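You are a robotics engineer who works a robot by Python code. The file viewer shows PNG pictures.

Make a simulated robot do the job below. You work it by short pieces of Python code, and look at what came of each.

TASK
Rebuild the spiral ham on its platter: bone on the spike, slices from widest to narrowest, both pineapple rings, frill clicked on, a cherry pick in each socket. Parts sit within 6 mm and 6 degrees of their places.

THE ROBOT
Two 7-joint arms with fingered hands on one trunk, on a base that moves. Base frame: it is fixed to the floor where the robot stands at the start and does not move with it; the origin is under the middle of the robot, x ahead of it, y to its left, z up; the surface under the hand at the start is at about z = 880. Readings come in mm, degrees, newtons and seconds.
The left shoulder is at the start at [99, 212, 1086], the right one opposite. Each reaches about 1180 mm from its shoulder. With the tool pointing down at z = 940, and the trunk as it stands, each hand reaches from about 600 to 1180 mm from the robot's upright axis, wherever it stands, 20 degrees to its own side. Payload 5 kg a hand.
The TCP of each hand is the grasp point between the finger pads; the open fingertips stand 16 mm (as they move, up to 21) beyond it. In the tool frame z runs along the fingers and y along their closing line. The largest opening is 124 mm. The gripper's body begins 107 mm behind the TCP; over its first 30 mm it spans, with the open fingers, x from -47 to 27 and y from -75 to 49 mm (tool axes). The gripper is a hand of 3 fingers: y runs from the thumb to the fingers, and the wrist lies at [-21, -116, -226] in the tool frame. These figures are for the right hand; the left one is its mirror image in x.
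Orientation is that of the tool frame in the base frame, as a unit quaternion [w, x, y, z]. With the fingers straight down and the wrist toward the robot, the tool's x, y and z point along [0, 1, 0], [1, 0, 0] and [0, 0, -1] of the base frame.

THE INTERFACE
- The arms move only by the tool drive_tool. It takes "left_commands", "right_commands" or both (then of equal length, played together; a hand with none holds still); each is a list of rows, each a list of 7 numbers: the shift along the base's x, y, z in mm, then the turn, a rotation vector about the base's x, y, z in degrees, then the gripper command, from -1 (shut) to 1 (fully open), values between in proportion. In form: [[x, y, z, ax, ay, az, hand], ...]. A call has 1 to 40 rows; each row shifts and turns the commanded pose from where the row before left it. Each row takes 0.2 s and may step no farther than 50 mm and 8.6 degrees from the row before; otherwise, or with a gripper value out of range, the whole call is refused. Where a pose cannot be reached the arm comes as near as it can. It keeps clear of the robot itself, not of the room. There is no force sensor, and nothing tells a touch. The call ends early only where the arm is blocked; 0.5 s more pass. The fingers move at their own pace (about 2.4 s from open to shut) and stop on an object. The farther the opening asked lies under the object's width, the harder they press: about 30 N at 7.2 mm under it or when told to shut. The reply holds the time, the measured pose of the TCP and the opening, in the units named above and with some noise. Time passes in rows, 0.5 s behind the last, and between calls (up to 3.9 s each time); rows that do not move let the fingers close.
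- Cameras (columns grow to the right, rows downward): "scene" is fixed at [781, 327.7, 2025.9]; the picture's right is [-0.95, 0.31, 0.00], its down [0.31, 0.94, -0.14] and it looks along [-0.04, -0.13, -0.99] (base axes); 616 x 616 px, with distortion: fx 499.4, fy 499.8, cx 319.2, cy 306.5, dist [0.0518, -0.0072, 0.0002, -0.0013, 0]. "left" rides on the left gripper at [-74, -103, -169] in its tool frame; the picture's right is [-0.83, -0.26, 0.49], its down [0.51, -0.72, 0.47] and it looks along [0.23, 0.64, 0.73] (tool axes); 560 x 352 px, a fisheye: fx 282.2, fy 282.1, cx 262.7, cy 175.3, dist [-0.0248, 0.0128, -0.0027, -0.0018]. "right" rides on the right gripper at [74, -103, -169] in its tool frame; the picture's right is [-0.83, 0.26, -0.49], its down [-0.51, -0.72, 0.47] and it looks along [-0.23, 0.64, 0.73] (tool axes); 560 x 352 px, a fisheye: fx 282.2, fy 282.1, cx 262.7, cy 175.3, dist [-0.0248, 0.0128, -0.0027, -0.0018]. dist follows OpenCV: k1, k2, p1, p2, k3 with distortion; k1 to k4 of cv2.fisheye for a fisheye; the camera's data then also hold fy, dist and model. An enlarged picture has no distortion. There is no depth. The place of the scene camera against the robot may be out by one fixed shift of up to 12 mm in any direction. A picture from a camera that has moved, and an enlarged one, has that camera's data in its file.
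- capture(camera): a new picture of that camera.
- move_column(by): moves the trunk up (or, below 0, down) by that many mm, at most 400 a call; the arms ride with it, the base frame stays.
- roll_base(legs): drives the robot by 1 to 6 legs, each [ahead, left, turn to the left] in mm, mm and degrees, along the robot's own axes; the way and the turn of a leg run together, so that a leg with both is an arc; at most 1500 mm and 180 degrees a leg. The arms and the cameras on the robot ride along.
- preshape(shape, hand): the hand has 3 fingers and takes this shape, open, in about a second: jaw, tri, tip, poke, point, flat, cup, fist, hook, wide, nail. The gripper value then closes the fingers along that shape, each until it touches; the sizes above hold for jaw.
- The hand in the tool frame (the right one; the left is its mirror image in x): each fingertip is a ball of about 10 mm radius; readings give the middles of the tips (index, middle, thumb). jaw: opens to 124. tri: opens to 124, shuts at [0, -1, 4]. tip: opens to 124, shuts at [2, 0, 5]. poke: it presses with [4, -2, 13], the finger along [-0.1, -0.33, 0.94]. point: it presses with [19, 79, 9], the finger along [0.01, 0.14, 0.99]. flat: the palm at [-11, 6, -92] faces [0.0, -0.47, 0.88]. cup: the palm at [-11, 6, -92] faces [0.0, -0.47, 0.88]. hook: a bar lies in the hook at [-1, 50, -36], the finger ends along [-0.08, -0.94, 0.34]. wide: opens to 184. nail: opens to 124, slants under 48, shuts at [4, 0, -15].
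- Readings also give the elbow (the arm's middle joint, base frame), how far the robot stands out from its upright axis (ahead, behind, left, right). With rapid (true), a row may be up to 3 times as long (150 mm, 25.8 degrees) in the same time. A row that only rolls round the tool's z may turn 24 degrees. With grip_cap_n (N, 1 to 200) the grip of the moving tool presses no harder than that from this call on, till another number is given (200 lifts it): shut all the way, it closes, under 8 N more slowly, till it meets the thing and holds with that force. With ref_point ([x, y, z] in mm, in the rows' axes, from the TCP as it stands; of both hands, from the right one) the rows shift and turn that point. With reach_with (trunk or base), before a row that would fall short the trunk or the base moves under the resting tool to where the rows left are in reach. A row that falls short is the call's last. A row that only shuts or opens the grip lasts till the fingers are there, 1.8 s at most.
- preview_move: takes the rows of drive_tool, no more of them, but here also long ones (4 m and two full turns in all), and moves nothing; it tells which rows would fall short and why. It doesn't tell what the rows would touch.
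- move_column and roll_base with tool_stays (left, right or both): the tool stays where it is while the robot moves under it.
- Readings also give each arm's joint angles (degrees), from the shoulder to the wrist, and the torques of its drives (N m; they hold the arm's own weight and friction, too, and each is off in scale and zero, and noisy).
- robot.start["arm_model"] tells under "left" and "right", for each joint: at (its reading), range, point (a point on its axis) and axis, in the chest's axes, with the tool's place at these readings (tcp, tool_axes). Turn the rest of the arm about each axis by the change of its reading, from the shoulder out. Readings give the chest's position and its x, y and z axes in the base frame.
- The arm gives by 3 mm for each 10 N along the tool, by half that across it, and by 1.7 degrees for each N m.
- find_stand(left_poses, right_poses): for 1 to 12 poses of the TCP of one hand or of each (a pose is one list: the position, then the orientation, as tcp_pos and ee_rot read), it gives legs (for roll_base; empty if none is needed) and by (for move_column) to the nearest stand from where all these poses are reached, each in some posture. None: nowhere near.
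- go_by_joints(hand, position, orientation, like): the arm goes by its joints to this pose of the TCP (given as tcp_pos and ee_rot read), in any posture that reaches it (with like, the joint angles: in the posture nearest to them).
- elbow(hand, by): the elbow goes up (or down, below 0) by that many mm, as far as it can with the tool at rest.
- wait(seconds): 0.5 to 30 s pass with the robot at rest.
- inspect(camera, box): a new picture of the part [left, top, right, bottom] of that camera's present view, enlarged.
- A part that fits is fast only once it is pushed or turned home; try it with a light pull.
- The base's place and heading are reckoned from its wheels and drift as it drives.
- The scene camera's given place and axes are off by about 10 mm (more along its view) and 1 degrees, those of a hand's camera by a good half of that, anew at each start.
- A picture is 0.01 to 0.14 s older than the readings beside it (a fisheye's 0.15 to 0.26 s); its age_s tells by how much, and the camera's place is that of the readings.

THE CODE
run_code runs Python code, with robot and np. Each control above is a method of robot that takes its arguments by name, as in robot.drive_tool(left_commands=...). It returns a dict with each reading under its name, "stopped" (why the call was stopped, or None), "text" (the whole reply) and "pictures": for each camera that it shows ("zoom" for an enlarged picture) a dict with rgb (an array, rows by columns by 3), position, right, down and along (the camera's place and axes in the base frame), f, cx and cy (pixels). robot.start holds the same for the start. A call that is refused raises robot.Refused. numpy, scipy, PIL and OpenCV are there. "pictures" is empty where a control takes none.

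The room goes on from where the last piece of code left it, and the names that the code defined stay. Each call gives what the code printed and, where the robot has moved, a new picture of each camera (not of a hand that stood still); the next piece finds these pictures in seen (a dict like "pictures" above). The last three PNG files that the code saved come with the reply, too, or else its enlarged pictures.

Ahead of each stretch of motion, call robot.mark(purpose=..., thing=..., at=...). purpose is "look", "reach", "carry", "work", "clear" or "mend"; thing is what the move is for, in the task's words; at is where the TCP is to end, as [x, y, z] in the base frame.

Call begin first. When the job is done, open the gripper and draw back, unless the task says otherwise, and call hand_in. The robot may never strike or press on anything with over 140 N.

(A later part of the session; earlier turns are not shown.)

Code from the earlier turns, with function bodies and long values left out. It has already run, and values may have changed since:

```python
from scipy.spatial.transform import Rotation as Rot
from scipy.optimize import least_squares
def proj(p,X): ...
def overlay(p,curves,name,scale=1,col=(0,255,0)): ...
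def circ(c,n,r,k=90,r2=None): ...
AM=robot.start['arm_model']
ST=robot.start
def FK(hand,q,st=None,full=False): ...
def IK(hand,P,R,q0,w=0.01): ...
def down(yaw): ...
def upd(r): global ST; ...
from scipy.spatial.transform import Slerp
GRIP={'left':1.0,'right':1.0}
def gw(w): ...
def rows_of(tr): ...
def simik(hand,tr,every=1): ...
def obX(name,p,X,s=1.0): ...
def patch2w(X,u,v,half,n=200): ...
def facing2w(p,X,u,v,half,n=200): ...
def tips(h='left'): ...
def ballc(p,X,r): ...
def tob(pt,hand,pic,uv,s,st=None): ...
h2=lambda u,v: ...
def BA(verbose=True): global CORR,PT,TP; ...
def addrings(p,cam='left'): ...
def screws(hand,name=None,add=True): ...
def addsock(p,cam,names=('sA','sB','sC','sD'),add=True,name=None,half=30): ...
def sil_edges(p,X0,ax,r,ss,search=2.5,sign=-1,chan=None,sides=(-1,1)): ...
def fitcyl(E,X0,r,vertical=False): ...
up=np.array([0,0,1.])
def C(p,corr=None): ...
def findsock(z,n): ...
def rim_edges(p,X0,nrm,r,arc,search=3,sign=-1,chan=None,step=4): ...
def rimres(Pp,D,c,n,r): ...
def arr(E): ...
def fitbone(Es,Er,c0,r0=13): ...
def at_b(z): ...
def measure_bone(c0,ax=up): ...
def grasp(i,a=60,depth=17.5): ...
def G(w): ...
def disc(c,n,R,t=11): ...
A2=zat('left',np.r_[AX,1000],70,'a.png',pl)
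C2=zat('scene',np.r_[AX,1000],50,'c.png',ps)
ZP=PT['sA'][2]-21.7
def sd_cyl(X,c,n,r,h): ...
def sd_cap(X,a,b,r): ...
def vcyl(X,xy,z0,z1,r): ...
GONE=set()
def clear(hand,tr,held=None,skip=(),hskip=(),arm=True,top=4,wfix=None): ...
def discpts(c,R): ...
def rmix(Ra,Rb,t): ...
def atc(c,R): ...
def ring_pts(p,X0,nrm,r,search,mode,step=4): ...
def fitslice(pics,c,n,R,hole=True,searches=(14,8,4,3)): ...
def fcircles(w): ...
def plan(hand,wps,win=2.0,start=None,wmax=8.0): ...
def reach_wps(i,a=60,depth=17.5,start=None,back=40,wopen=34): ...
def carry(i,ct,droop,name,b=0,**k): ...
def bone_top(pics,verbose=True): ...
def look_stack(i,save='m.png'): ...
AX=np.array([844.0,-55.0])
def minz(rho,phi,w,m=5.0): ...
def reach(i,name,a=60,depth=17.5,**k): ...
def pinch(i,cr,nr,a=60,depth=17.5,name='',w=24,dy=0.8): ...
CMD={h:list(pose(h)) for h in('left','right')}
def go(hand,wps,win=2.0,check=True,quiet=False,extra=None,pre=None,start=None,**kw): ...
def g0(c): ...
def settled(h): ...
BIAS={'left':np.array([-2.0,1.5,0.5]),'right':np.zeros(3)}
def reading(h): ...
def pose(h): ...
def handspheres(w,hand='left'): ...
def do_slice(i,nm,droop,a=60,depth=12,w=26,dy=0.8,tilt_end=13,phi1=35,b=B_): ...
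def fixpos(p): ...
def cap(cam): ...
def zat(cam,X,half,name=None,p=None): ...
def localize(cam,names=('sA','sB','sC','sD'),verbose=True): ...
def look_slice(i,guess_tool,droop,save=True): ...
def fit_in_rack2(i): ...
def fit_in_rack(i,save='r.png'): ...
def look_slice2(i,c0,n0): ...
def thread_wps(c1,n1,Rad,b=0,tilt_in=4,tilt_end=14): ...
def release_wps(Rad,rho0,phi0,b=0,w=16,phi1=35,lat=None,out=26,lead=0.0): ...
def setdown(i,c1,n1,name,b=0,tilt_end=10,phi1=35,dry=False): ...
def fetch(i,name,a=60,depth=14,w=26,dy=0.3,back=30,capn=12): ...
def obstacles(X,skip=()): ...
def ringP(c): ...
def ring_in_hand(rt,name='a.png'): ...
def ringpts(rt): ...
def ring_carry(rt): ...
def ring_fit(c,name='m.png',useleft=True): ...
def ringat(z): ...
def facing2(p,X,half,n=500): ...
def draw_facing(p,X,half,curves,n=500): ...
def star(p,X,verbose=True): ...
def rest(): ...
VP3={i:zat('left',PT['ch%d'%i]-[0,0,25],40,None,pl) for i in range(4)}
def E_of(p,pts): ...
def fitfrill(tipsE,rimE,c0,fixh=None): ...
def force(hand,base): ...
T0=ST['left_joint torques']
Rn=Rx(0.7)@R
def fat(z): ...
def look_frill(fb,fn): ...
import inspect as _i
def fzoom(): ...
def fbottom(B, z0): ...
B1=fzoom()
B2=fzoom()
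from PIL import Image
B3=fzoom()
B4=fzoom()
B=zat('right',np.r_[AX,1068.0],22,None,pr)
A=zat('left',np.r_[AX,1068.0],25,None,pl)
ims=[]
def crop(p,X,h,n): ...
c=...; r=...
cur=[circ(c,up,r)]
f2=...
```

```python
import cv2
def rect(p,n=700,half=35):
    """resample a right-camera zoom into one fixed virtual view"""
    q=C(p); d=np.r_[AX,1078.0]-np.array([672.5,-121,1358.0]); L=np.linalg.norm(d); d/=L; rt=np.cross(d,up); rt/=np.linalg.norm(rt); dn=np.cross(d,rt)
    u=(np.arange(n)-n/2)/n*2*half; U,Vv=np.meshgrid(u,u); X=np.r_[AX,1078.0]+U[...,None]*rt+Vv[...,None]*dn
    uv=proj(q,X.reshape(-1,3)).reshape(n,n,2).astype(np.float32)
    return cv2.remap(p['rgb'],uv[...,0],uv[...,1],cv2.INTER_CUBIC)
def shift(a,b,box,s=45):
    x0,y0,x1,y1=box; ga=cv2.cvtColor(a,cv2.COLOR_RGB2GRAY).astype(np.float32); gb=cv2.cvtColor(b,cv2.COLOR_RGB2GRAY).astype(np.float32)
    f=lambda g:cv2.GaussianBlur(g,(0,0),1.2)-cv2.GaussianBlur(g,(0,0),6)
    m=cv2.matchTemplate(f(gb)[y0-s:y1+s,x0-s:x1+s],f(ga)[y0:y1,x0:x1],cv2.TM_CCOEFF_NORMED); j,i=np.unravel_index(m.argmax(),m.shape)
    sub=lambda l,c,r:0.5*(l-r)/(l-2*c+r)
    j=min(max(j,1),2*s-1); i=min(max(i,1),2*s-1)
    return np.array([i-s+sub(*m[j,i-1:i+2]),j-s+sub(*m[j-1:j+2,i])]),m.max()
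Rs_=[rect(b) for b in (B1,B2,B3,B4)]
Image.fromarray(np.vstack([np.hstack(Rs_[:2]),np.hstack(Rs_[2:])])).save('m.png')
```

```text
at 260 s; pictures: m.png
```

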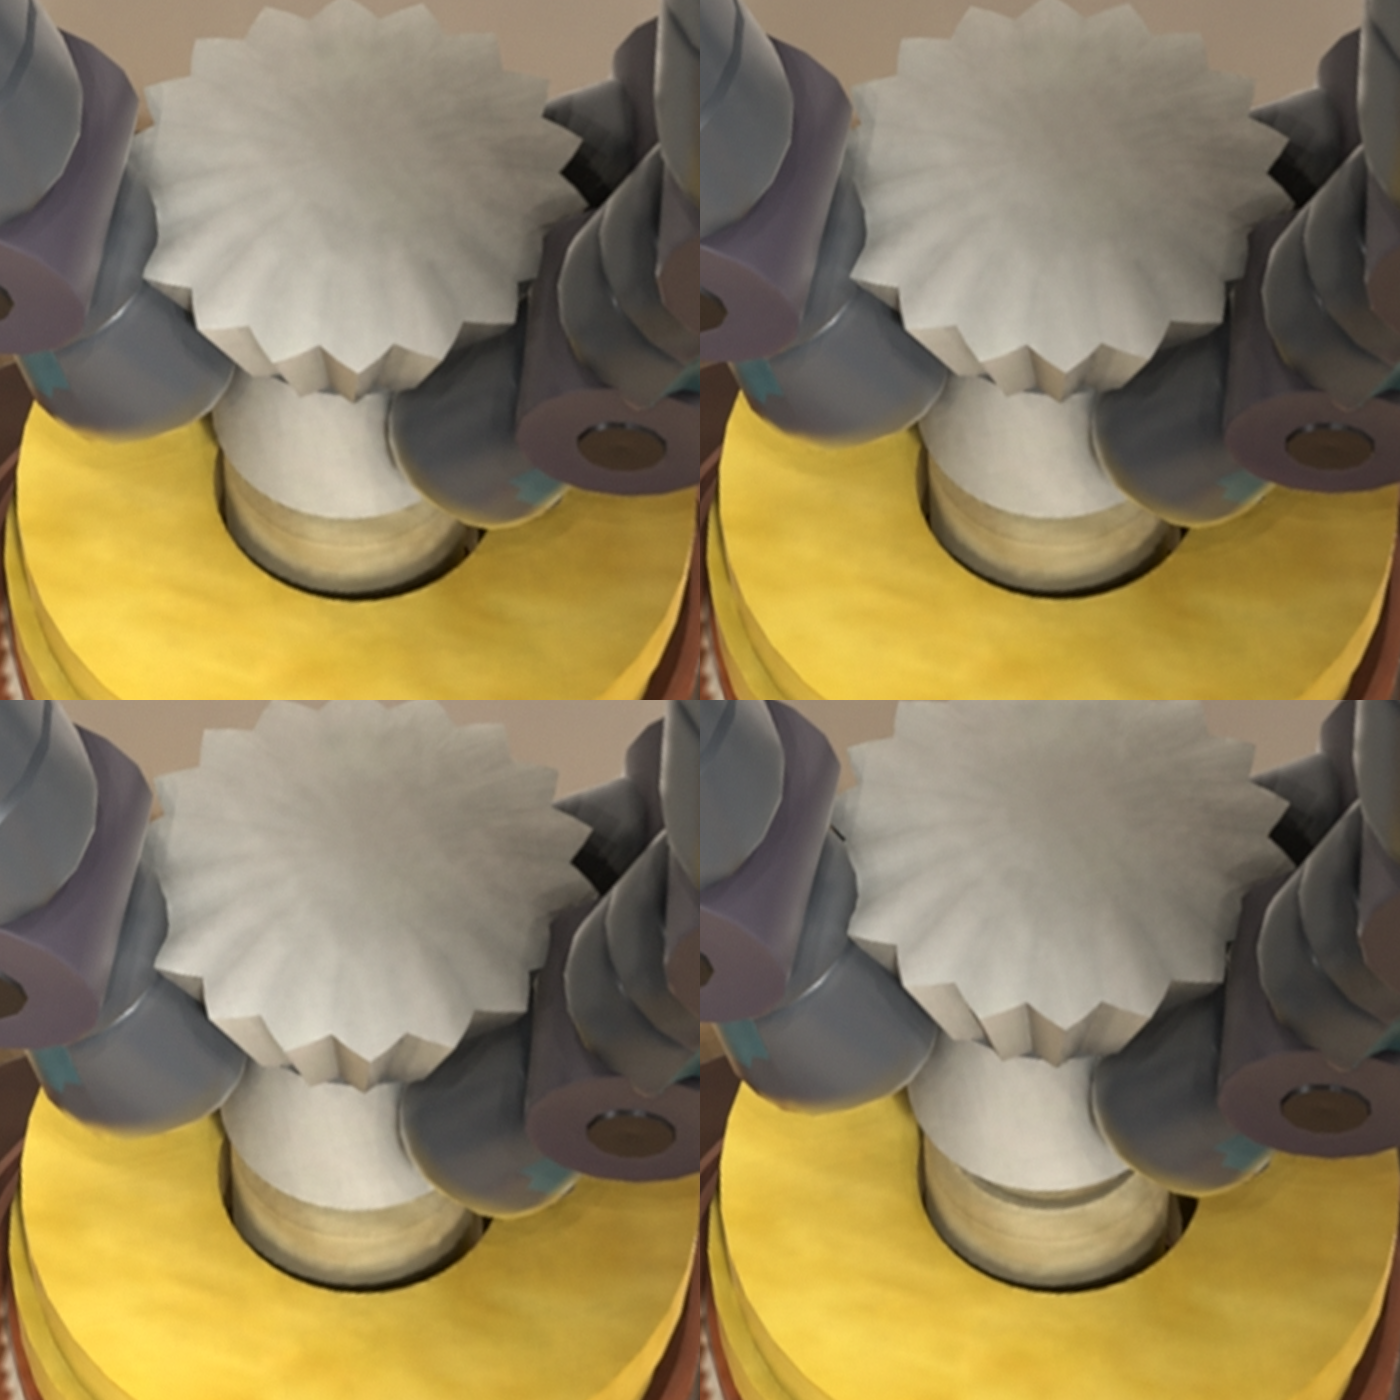

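```python
def fstep(dz,spd=2.5,dxy=(0,0),**kw):
    P0c=CMD['left'][0]+BIAS['left']; tgt=P0c+[dxy[0],dxy[1],dz]
    robot.mark(purpose='work',thing='frill',at=[float(v) for v in tgt])
    go('left',[(tgt,Rn,-1,spd)],start=(P0c,CMD['left'][1]),win=1.0,quiet=True,**kw)
    print('F',force('left',T0),'read',reading('left')[0],'w',ST['left_gripper_width'],'cmd',CMD['left'][0]+BIAS['left'])
    b=fzoom(); FS.append(rect(b)); return frep(FS[-1])
def frep(im):
    ref=FS[2]
    o=[shift(ref,im,bx) for bx in [(215,545,330,625),(235,300,440,385),(290,495,400,520),(560,395,650,470)]]
    print('ring',o[0][0].round(1),'| rel. ring: ruffle',(o[1][0]-o[0][0]).round(1),'collar',(o[2][0]-o[0][0]).round(1),'finger',(o[3][0]-o[0][0]).round(1),[round(float(x[1]),2) for x in o])
FS=list(Rs_)
for im in FS: frep(im)
fstep(-4.5,grip_cap_n=30)
Image.fromarray(np.hstack([FS[2],FS[-1]])).save('m.png')
```

```text
ring [-4.7  7.9] | rel. ring: ruffle [-6.8  2.4] collar [-5.6  0.4] finger [-4.2  4.6] [0.99, 0.92, 0.95, 0.92]
ring [-2.3  6.2] | rel. ring: ruffle [-1.8  3.8] collar [-1.9  1.7] finger [1.3 6.7] [0.99, 0.94, 0.96, 0.94]
ring [ 0. -0.] | rel. ring: ruffle [-0. -0.] collar [-0.  0.] finger [-0.  0.] [1.0, 1.0, 1.0, 1.0]
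ring [-0.4  1.2] | rel. ring: ruffle [ -5.5 -30.2] collar [-10.2 -19.3] finger [ -5.4 -26. ] [0.97, 0.7, 0.82, 0.92]
  bias [-2.3  0.9  0.3]
F [-0.4  0.   1.2] read [ 841.3  -55.4 1090.1] w 19.1 cmd [ 842.1  -53.7 1090.8]
ring [-1.9 -0. ] | rel. ring: ruffle [ -0.7 -10.6] collar [-5.1  1.8] finger [-14.9  -0.7] [0.97, 0.66, 0.96, 0.91]
at 261 s; pictures: scene, left, m.png
```

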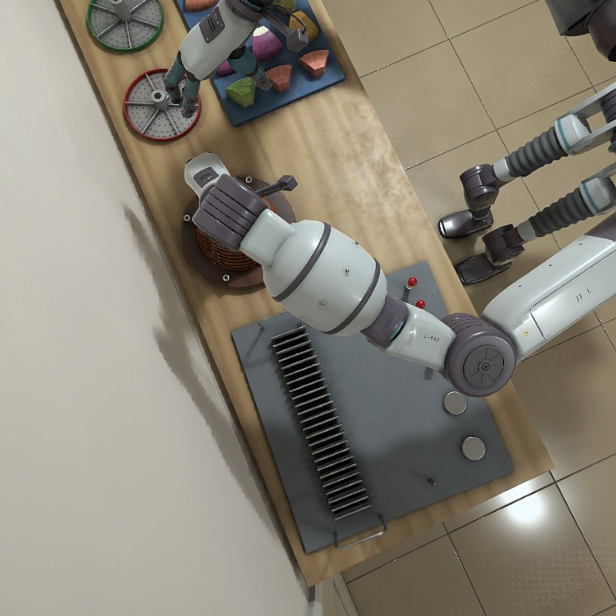

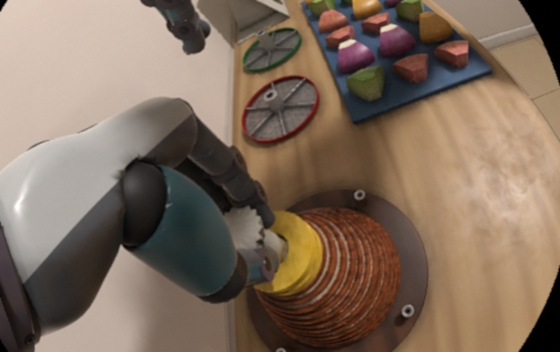

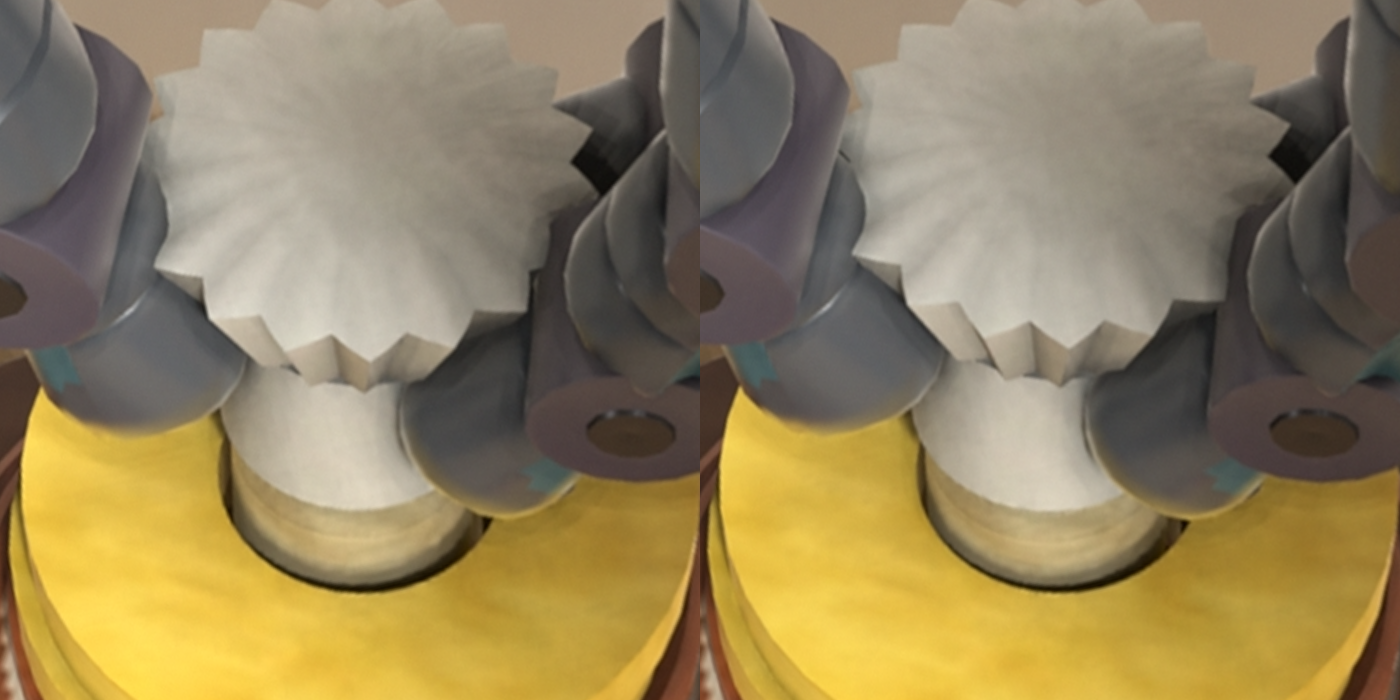

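```python
fstep(-17,3.0)
print(tips('left'))
Image.fromarray(np.hstack([FS[1],FS[-1]])).save('m.png')
```

```text
bias [-4.3 -0.  13.5]
F [-1.1  2.  25.9] read [ 839.9  -55.1 1086.8] w 19.1 cmd [ 842.1  -53.7 1073.8]
ring [-3.3  0.2] | rel. ring: ruffle [3.3 7.3] collar [0.1 5.9] finger [-28.5  19.8] [0.97, 0.88, 0.96, 0.95]
[[ 836.1  -70.4 1083.8]
 [ 861.   -68.6 1083.1]
 [ 834.3  -38.  1084.7]]
at 262 s; pictures: scene, left, m.png
```

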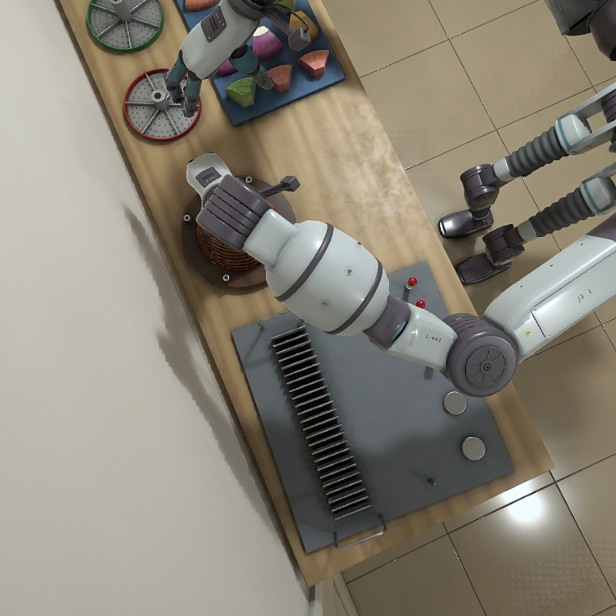

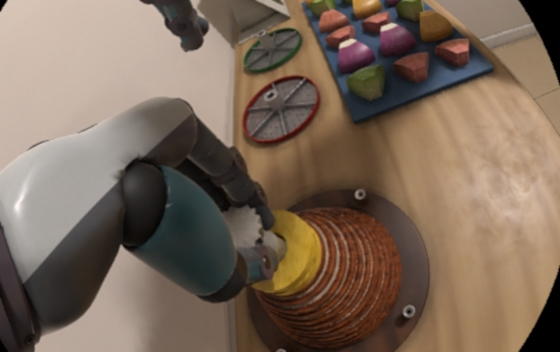

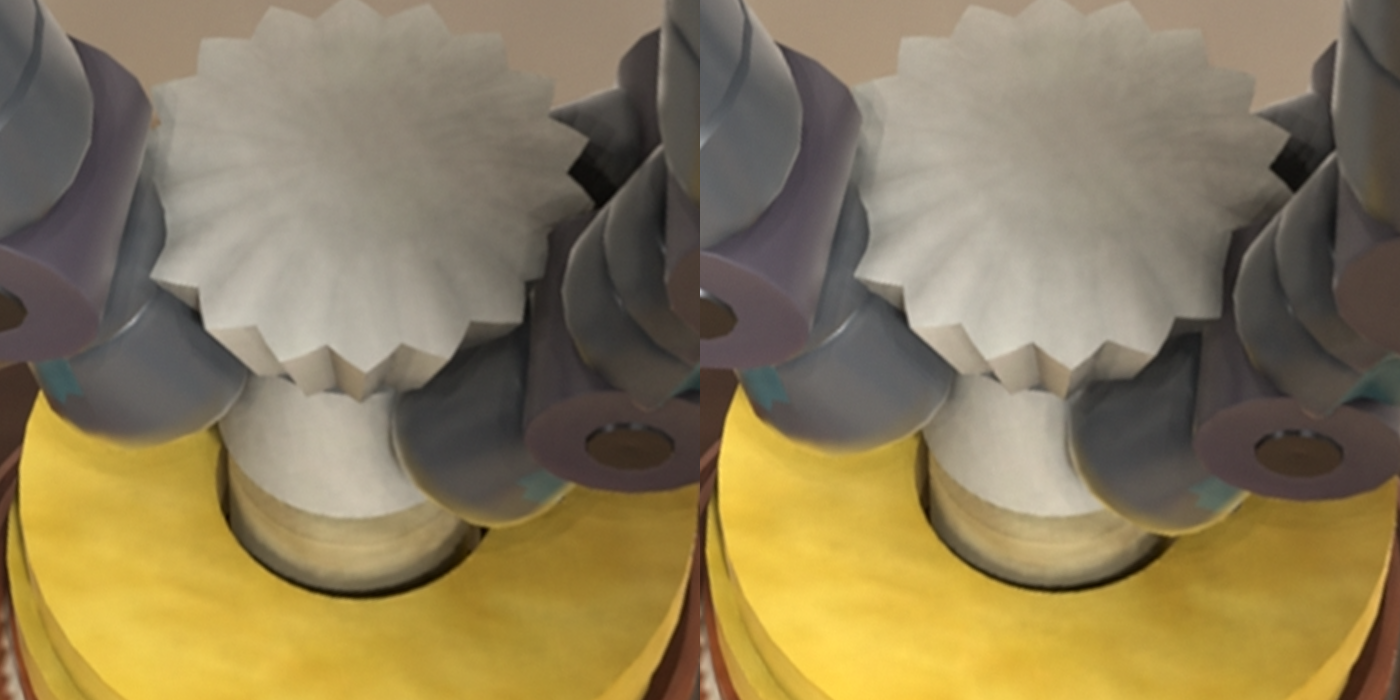

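```python
fstep(18.0,4.0,grip_cap_n=18)
rest()
print('F',force('left',T0),'read',reading('left')[0],'w',ST['left_gripper_width'])
FS.append(rect(fzoom())); frep(FS[-1])
Image.fromarray(np.hstack([FS[2],FS[-1]])).save('m.png')
```

```text
bias [-3.2 -0.3 -4. ]
F [-3.3 -0.4 -1.8] read [ 841.   -55.4 1087.3] w 18.1 cmd [ 842.1  -53.7 1091.8]
ring [-0.7 -3.1] | rel. ring: ruffle [ 1.9 -2.8] collar [-0.8 -1.6] finger [-28.1  -0.9] [0.99, 0.83, 0.94, 0.95]
F [-3.2 -0.8 -1.8] read [ 841.   -55.3 1087.4] w 18.1
ring [-1.1 -1.9] | rel. ring: ruffle [ 2.1 -2.8] collar [-0.6 -1.9] finger [-29.8  -2.3] [0.99, 0.81, 0.93, 0.94]
at 264 s; pictures: scene, m.png
```

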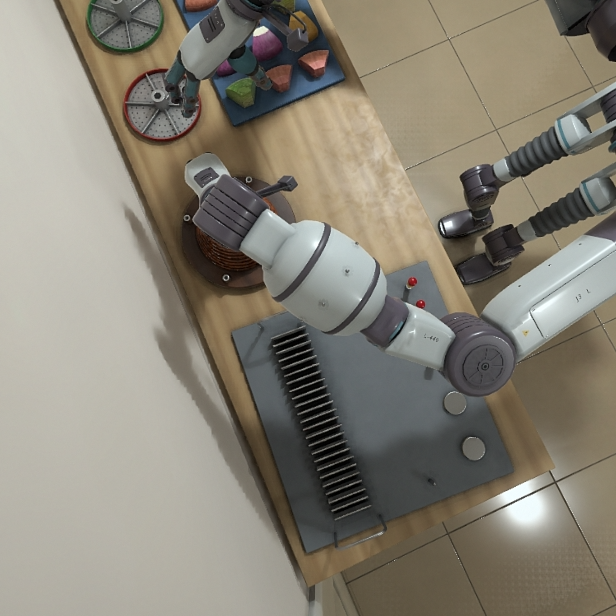

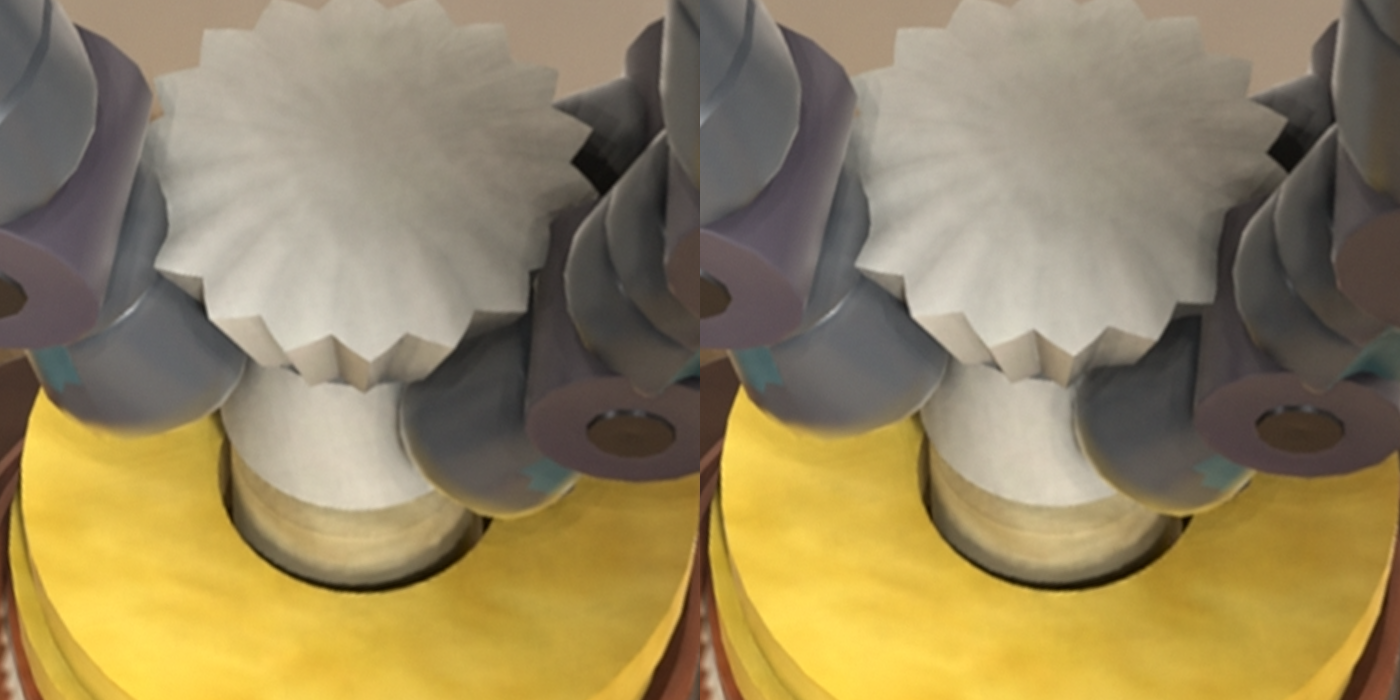

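```python
print(type(VP3), len(VP3))
it=VP3.items() if isinstance(VP3,dict) else enumerate(VP3)
ims=[]
for k,p in it:
    print(k,p['rgb'].shape,np.round(p['position']),round(p['f'])); ims.append(np.array(Image.fromarray(p['rgb']).resize((700,700),Image.BICUBIC)))
while len(ims)<4: ims.append(ims[0]*0)
Image.fromarray(np.vstack([np.hstack(ims[:2]),np.hstack(ims[2:4])])).save('m.png')
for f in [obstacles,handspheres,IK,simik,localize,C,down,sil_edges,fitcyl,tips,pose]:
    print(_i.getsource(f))
print(PT)
```

```text
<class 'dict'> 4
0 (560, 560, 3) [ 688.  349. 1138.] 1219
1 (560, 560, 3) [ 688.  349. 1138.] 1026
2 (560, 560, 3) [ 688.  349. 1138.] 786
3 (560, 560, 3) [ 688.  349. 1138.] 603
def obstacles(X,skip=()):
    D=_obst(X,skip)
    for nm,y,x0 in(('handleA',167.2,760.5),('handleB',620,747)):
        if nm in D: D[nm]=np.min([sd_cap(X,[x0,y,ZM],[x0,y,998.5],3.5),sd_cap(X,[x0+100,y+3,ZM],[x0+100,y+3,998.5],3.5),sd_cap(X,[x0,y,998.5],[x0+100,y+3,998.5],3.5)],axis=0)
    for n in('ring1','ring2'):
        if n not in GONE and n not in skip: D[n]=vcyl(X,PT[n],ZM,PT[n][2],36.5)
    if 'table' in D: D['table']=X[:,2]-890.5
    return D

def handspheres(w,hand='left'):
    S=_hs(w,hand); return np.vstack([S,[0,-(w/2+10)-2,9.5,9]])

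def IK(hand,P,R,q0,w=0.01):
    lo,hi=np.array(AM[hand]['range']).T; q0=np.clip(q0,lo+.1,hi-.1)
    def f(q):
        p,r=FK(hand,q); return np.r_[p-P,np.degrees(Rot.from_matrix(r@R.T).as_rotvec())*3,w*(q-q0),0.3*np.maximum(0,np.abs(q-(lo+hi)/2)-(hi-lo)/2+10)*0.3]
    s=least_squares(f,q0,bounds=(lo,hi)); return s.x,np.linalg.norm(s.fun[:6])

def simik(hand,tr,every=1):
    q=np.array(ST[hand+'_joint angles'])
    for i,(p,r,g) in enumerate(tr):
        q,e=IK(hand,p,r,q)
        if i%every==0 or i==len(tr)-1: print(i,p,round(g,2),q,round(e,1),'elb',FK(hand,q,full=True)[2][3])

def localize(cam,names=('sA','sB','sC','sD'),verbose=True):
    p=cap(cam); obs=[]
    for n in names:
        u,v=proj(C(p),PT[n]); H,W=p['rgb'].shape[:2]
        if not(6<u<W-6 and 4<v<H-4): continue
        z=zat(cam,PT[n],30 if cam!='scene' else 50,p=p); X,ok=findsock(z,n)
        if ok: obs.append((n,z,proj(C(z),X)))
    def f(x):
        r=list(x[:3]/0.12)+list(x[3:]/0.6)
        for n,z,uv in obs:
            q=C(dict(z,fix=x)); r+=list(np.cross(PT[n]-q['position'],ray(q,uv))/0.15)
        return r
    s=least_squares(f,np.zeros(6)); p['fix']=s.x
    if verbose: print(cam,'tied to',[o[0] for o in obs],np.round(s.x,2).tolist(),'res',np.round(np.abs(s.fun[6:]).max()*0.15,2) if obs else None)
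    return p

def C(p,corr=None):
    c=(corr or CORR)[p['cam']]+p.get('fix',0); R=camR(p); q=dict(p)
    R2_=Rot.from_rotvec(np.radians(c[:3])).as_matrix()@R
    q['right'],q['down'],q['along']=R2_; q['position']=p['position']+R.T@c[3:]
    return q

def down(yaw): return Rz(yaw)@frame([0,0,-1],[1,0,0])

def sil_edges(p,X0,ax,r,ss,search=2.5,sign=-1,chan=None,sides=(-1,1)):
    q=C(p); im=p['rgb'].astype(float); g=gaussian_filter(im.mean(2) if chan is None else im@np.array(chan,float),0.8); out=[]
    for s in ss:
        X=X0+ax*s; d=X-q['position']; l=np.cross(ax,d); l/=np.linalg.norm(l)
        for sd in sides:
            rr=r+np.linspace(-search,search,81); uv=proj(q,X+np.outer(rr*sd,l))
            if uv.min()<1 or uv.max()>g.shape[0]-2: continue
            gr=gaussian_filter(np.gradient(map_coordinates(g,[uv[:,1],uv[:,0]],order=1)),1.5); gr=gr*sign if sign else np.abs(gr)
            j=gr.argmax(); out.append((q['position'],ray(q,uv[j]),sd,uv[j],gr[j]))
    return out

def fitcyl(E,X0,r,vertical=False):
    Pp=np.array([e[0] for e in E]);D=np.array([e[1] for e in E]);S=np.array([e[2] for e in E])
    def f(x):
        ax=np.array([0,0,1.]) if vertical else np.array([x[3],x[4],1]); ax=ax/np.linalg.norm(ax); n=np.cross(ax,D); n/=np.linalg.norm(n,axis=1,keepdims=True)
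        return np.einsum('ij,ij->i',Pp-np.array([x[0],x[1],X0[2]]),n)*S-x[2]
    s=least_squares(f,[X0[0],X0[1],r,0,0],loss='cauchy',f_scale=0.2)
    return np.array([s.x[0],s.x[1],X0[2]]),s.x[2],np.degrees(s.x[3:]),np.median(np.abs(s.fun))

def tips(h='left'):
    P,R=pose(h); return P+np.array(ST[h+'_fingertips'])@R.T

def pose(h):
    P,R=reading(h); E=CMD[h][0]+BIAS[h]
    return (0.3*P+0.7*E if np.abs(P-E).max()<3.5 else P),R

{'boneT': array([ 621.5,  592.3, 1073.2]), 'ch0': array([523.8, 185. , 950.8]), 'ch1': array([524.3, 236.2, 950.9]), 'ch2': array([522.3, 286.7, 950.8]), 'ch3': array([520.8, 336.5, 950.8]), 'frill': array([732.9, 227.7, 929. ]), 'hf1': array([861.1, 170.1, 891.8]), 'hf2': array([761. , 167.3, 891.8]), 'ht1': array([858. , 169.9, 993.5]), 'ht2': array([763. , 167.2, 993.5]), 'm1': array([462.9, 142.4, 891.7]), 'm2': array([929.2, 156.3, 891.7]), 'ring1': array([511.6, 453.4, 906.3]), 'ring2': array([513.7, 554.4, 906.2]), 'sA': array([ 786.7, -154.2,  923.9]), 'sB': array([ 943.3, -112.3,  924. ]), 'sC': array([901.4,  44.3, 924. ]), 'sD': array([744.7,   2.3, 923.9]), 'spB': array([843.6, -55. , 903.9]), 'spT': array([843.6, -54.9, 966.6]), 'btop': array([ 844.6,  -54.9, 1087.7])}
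at 264 s; pictures: m.png
```

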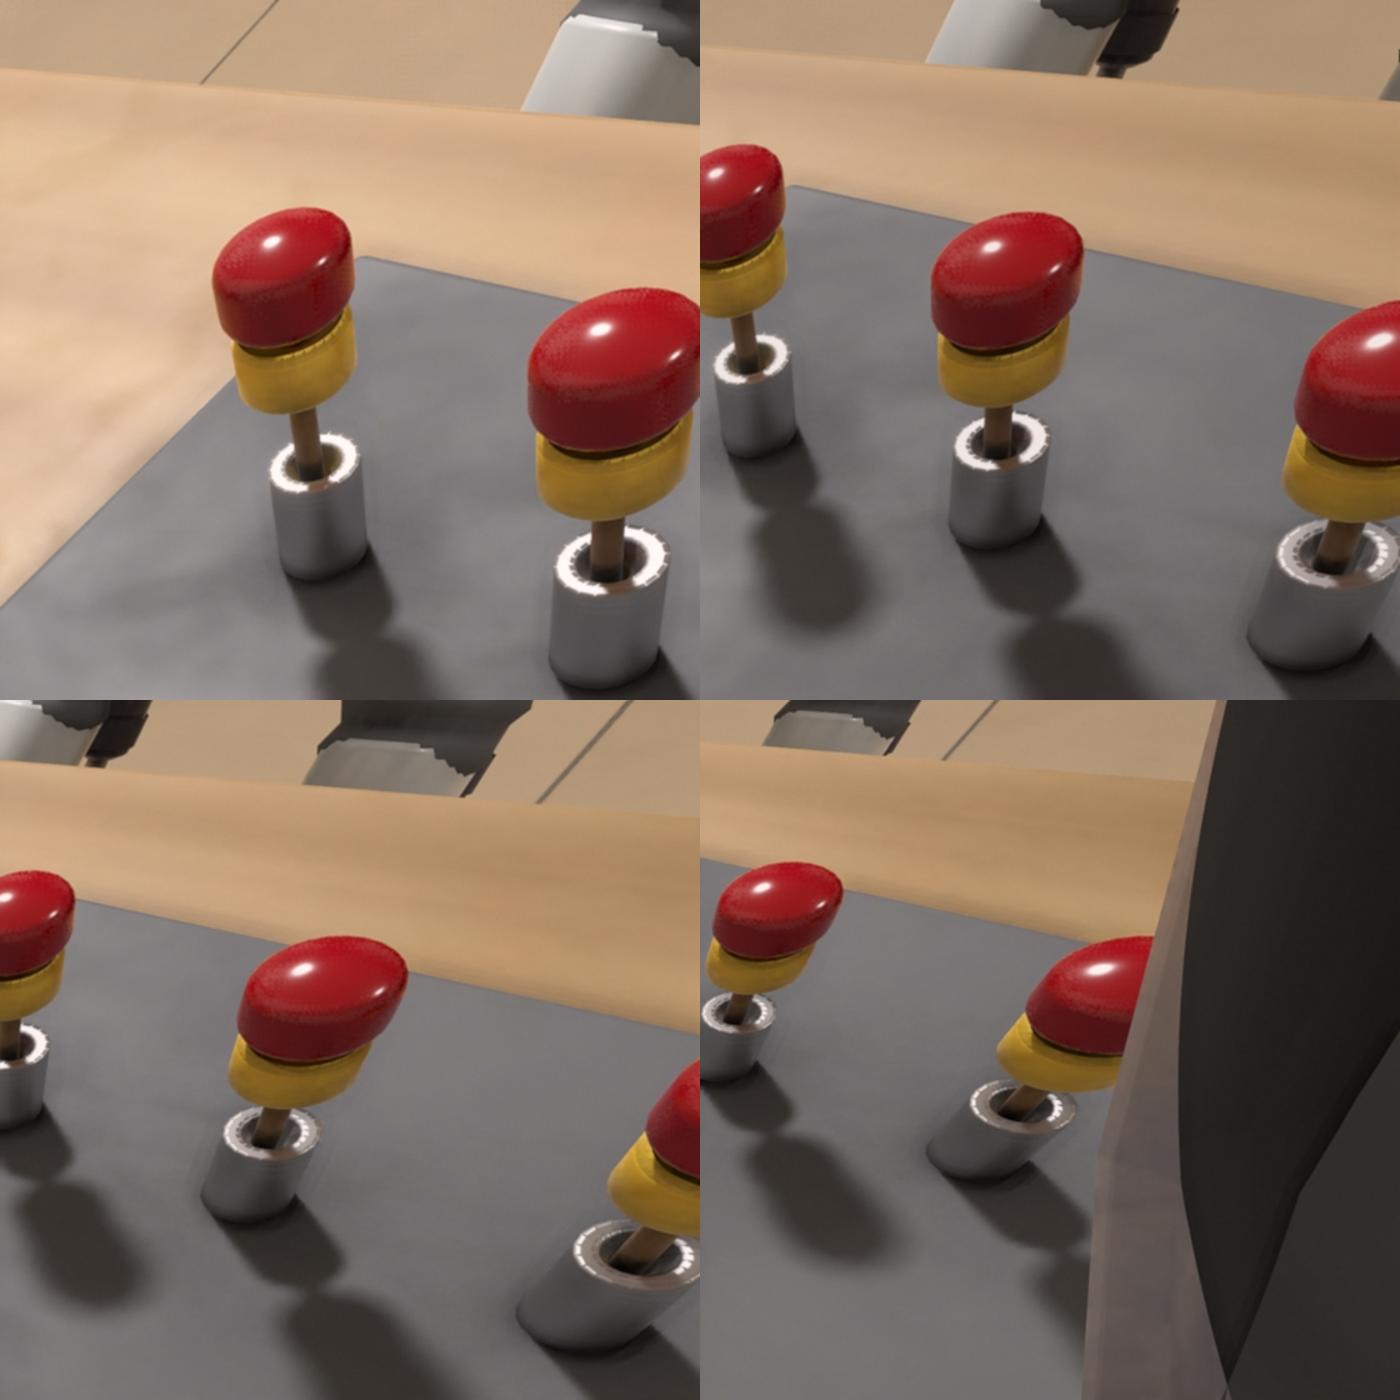

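```python
print(GONE)
for h in('left','right'):
    print(h,np.array(AM[h]['range']).tolist(), ST[h+'_joint angles'])
def ikpath(h,P,R,n=12):
    P0_,R0_=pose(h); q=np.array(ST[h+'_joint angles']); sl=Slerp([0,1],Rot.from_matrix(np.array([R0_,R])))
    for t in np.linspace(0,1,n)[1:]: q,e=IK(h,P0_*(1-t)+np.array(P)*t,sl(t).as_matrix(),q)
    return q,e,FK(h,q,full=True)[2][3]
for k in(2,3):
  for yaw in(0,-20,-35,-50):
    q,e,el=ikpath('left',PT['ch%d'%k]+[0,0,4],down(yaw)); print('L',k,yaw,q.round(),round(e,1),el.round())
for k in(0,1):
  for yaw in(0,20,35,50,70):
    q,e,el=ikpath('right',PT['ch%d'%k]+[0,0,4],down(yaw)); print('R',k,yaw,q.round(),round(e,1),el.round())
```

```text
{'ring1', 'frill', 'ring2'}
left [[-66.0, 170.0], [-23.0, 147.0], [-147.0, 147.0], [2.0, 144.0], [-164.0, 164.0], [-115.0, 115.0], [-172.0, 172.0]] [109.1, 21.2, -61.7, 76.5, 86.8, -76.9, -19.9]
right [[-66.0, 170.0], [-23.0, 147.0], [-147.0, 147.0], [2.0, 144.0], [-164.0, 164.0], [-115.0, 115.0], [-172.0, 172.0]] [103.0, 39.5, -43.0, 105.2, 54.1, -104.8, 44.3]
L 2 0 [ 82.  81. -58. 144.  51. -74.  65.] 4.8 [ 169.  680. 1174.]
L 2 -20 [ 83.  86. -60. 142.  60. -59.  42.] 0.0 [ 138.  687. 1198.]
L 2 -35 [ 83.  87. -60. 138.  73. -52.  20.] 0.0 [ 131.  688. 1203.]
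L 2 -50 [ 82.  86. -59. 134.  87. -51.  -4.] 0.0 [ 137.  687. 1199.]
L 3 0 [ 83.  90. -61. 143.  52. -66.  62.] 0.0 [ 114.  690. 1215.]
L 3 -20 [ 83.  93. -62. 139.  65. -52.  35.] 0.0 [  92.  691. 1230.]
L 3 -35 [ 83.  93. -61. 135.  80. -47.  10.] 0.0 [  91.  691. 1231.]
L 3 -50 [ 82.  92. -59. 131.  95. -48. -14.] 0.0 [ 101.  691. 1225.]
R 0 0 [ 113.    9.  -91.  123.   49. -105.  108.] 0.0 [ 551. -255. 1173.]
R 0 20 [  94.   13.  -75.  126.   36. -105.   75.] 0.0 [ 511. -282. 1031.]
R 0 35 [ 88.  14. -68. 126.  37. -99.  56.] 0.0 [ 488. -296.  990.]
R 0 50 [ 87.  16. -66. 125.  45. -90.  41.] 0.0 [ 482. -315.  986.]
R 0 70 [ 86.  18. -63. 121.  57. -83.  19.] 0.0 [ 477. -327.  984.]
R 1 0 [ 113.    3.  -91.  117.   50. -105.  109.] 0.0 [ 553. -204. 1174.]
R 1 20 [  96.    7.  -77.  120.   36. -104.   77.] 0.0 [ 521. -233. 1042.]
R 1 35 [ 89.   8. -71. 121.  36. -99.  57.] 0.0 [ 499. -247.  997.]
R 1 50 [ 89.  11. -68. 120.  43. -90.  42.] 0.0 [ 495. -267.  993.]
R 1 70 [ 88.  12. -65. 117.  55. -83.  20.] 0.0 [ 491. -280.  990.]
at 264 s; pictures: none, as the robot has not moved
```

```python
_obst2=obstacles; PLACED={}
def obstacles(X,skip=()):
    D=_obst2(X,skip)
    if 'frillT' not in skip: D['frillT']=np.minimum(vcyl(X,AX,1066,1088,14.5),vcyl(X,AX,1088,1106.5,22.8))
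    for n,c in PLACED.items():
        if n not in skip: D[n]=vcyl(X,c,ZP,c[2]+10,10)
    return D
P0c=CMD['left'][0]+BIAS['left']
robot.mark(purpose='clear',thing='frill',at=[float(v) for v in P0c+[0,0,-3.5]])
go('left',[],pre=[[-0.6,-0.5,-3.5,0,0,0,-1]],quiet=True)
print(force('left',T0),reading('left')[0])
r=upd(robot.preshape(shape='tri',hand='left')); GRIP['left']=1.0; print(r['text'][:1200])
print(ST['left_fingertips'])
FS.append(rect(fzoom())); frep(FS[-1])
fb=look_frill(np.array([844.5,-54.5,1067.0]),up)
```

```text
bias [-2.3  1.   0.1]
[-1.2  0.8  3.8] [ 840.8  -55.6 1087. ]
t: 265.8
left_tcp_pos: [841.8, -54.5, 1085.5]
left_ee_rot: [-0.004, 0.986, 0.168, 0.003]
left_gripper_width: 115.3
left_shape: tri
left_fingertips: [[-12.2, 69.8, 3.3], [13.5, 69.2, 5.1], [-0.3, -69.9, 3.6]]
left_joint angles: [109.0, 21.2, -61.8, 76.4, 86.7, -76.8, -19.9]
left_joint torques: [51.66, -0.69, 18.22, 4.95, 0.59, 1.01, 0.16]
left_elbow: [531.4, 352.8, 1158.9]
right_tcp_pos: [777.2, -194.7, 1189.1]
right_ee_rot: [0.001, 0.707, 0.708, -0.001]
right_gripper_width: 123.9
right_shape: jaw
right_fingertips: [[9.5, 71.7, 4.0], [-15.7, 72.3, 5.9], [-0.1, -71.7, 2.6]]
right_joint angles: [103.0, 39.5, -43.1, 105.2, 54.1, -104.8, 44.3]
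right_joint torques: [39.8, -1.74, 13.13, -3.07, -0.56, 0.04, -0.09]
right_elbow: [452.4, -498.1, 1138.8]
trunk travel left (down, up): [-415.0, 148.0]
robot x, y, heading: [1.6, 0.2, -0.1]
stands out: [897.0, 266.0, 451.0, 593.0]
chest position: [57.6, -0.2, 1229.7]
chest axes: [[0.8778, 0.0, -0.479], [0.0, 1.0, 0.0], [0.479, 0.0, 0.8778]]
[[-12.2, 69.8, 3.3], [13.5, 69.2, 5.1], [-0.3, -69.9, 3.6]]
ring [-5.   2.8] | rel. ring: ruffle [-1.5 32.2] collar [-2.8 23.3] finger [ 25.7 -14.5] [0.49, 0.55, 0.96, 0.17]
frill bottom [ 843.8  -55.  1065.7] med 0.03
at 271 s; pictures: scene, left, a.png, b.png
```

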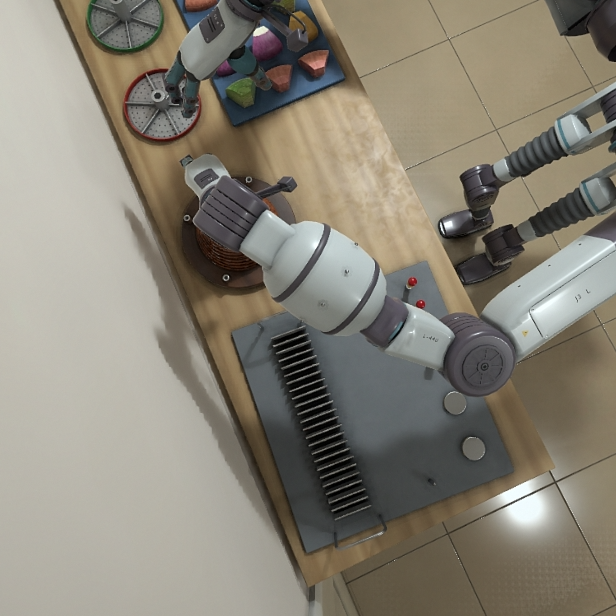

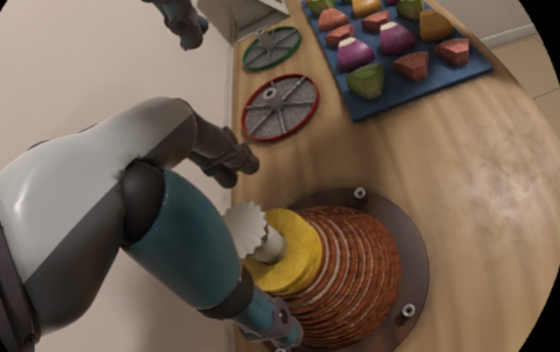

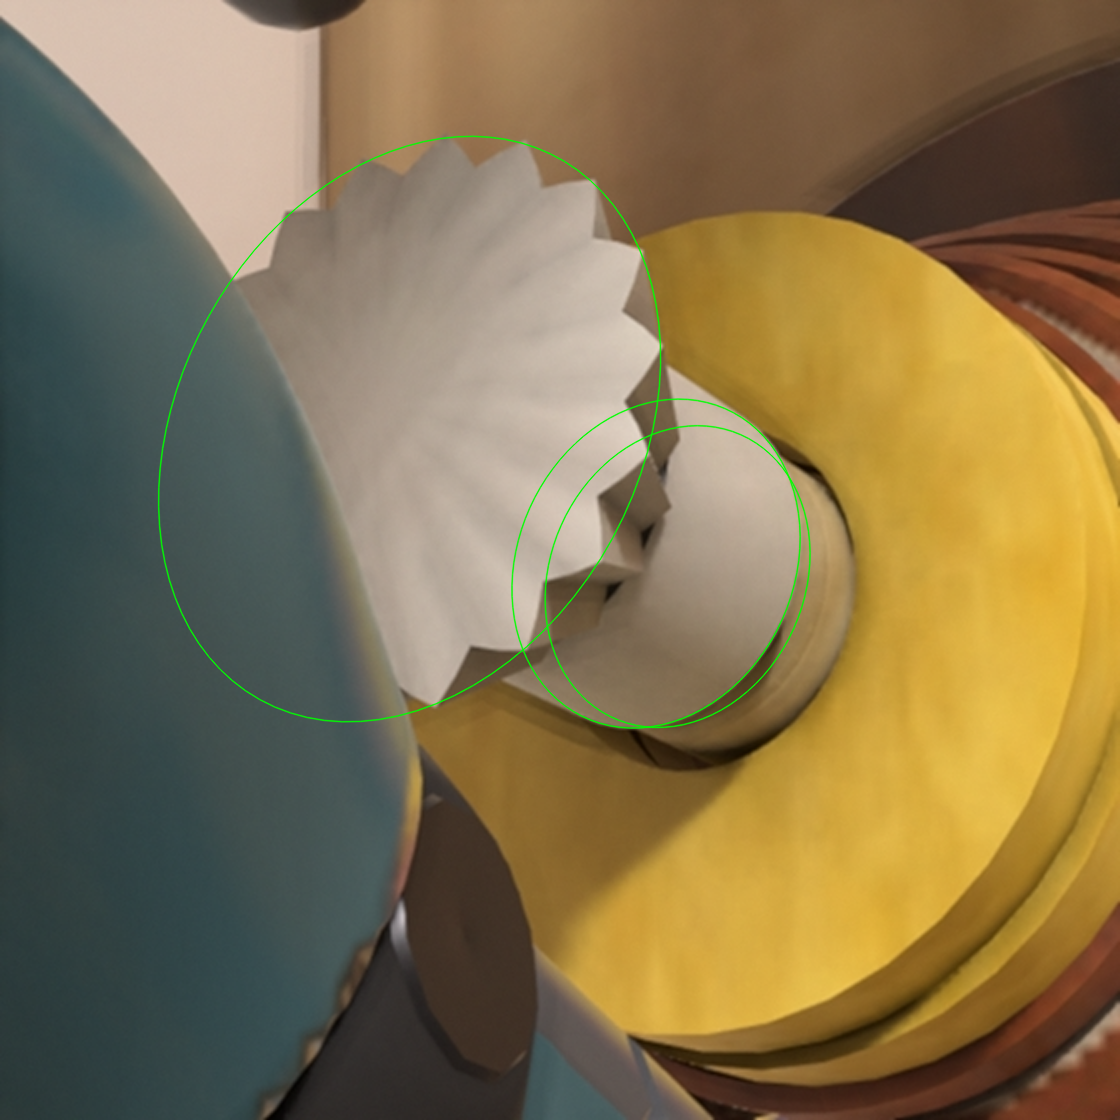

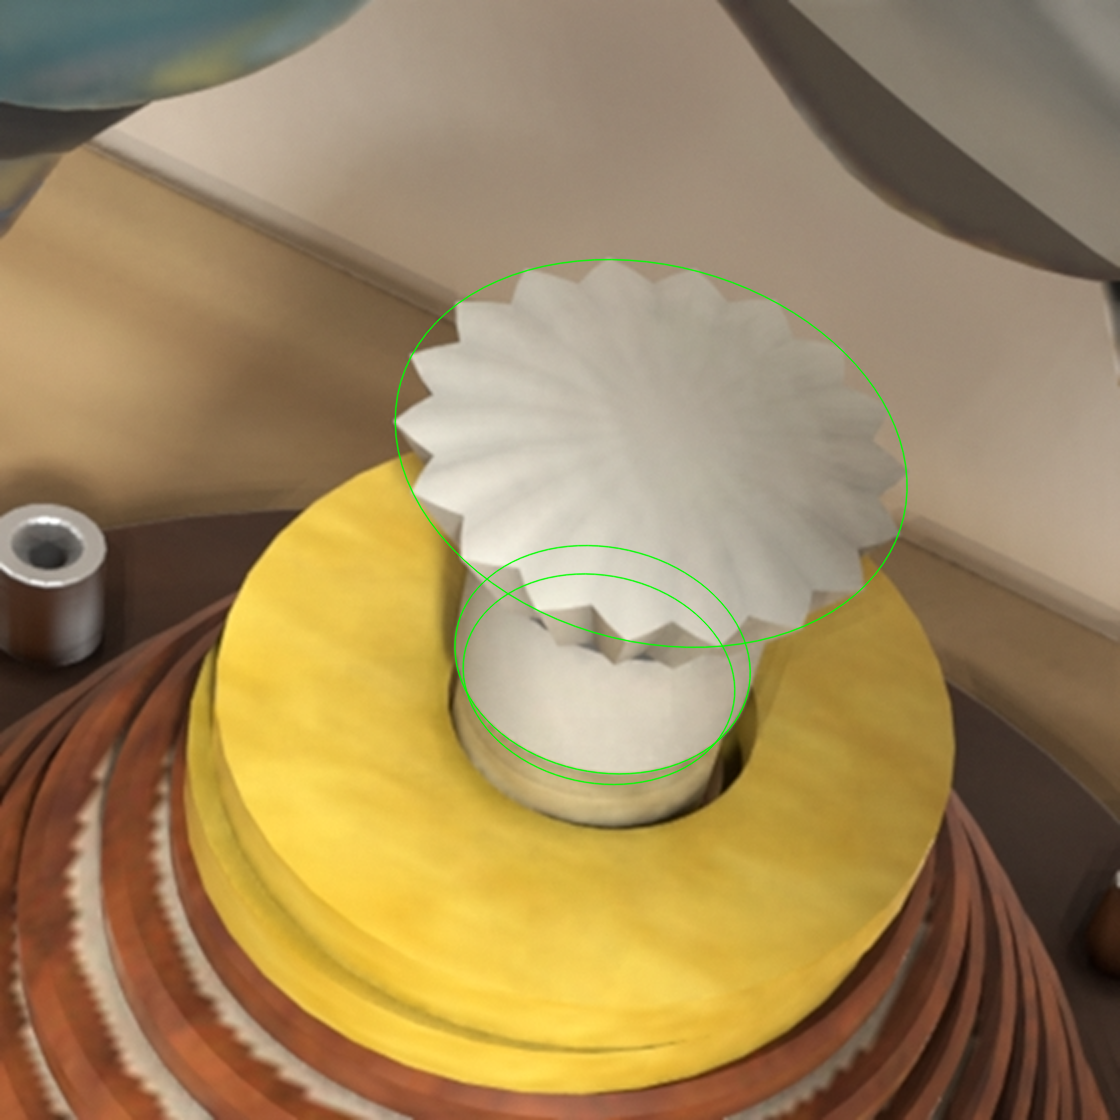

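```python
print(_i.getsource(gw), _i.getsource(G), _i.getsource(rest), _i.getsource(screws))
Rp=down(-40); GC=np.array([0.3,1.5,4.5])
hov=PT['ch0']-Rp@GC+[0,0,32]
P,R=pose('left')
wps=[(P+[0,0,55],None,1,25),([770,20,1150],rmix(R,Rp,0.25),gw(46),42),([600,150,1075],rmix(R,Rp,0.9),gw(46),45),(hov+[8,-3,25],Rp,gw(46),35),(hov,Rp,gw(46),15)]
tr=plan('left',wps); clear('left',tr,top=7); simik('left',tr,3)
print(robot.preview_move(left_commands=rows_of(tr))['text'])
```

```text
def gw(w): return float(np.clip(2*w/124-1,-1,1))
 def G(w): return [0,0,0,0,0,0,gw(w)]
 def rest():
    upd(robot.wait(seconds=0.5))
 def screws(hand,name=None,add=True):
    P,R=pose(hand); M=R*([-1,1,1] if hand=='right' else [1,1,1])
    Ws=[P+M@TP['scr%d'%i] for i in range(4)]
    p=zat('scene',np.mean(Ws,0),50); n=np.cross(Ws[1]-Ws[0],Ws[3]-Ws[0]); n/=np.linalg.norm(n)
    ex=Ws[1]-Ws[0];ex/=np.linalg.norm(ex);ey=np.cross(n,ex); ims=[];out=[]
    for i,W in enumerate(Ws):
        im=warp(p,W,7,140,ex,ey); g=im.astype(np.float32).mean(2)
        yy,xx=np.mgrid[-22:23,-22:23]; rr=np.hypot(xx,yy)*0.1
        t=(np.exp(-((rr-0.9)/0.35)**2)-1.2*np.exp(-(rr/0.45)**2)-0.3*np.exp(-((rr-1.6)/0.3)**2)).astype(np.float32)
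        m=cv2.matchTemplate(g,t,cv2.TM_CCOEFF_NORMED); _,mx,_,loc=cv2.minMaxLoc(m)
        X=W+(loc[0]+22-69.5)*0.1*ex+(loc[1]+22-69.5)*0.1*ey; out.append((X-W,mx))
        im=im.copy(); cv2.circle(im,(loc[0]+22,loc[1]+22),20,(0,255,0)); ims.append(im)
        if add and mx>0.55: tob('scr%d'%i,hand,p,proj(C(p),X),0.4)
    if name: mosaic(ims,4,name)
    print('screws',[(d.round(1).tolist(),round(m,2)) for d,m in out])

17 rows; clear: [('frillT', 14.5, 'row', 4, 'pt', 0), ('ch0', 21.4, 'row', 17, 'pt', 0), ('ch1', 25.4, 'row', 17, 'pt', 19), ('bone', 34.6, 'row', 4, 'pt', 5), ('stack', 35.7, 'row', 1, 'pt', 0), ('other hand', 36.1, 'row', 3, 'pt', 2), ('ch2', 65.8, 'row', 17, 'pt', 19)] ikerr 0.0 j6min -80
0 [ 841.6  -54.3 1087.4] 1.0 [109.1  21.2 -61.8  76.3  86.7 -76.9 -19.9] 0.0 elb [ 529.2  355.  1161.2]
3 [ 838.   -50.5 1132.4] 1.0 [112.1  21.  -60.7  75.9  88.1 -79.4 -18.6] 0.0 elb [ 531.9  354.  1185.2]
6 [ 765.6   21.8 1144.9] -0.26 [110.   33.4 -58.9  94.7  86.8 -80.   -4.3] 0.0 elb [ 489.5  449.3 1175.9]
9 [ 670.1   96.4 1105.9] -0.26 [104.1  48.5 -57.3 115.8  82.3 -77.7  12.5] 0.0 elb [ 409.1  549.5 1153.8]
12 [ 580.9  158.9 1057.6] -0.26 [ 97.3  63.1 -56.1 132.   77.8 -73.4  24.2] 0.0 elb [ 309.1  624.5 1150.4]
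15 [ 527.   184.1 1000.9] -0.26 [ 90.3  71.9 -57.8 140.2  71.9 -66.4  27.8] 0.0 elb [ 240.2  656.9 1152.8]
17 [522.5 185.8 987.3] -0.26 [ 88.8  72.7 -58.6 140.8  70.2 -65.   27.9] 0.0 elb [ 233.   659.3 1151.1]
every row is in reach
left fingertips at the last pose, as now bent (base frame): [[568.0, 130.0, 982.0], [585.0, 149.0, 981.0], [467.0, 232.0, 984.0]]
at 273 s; pictures: scene
```

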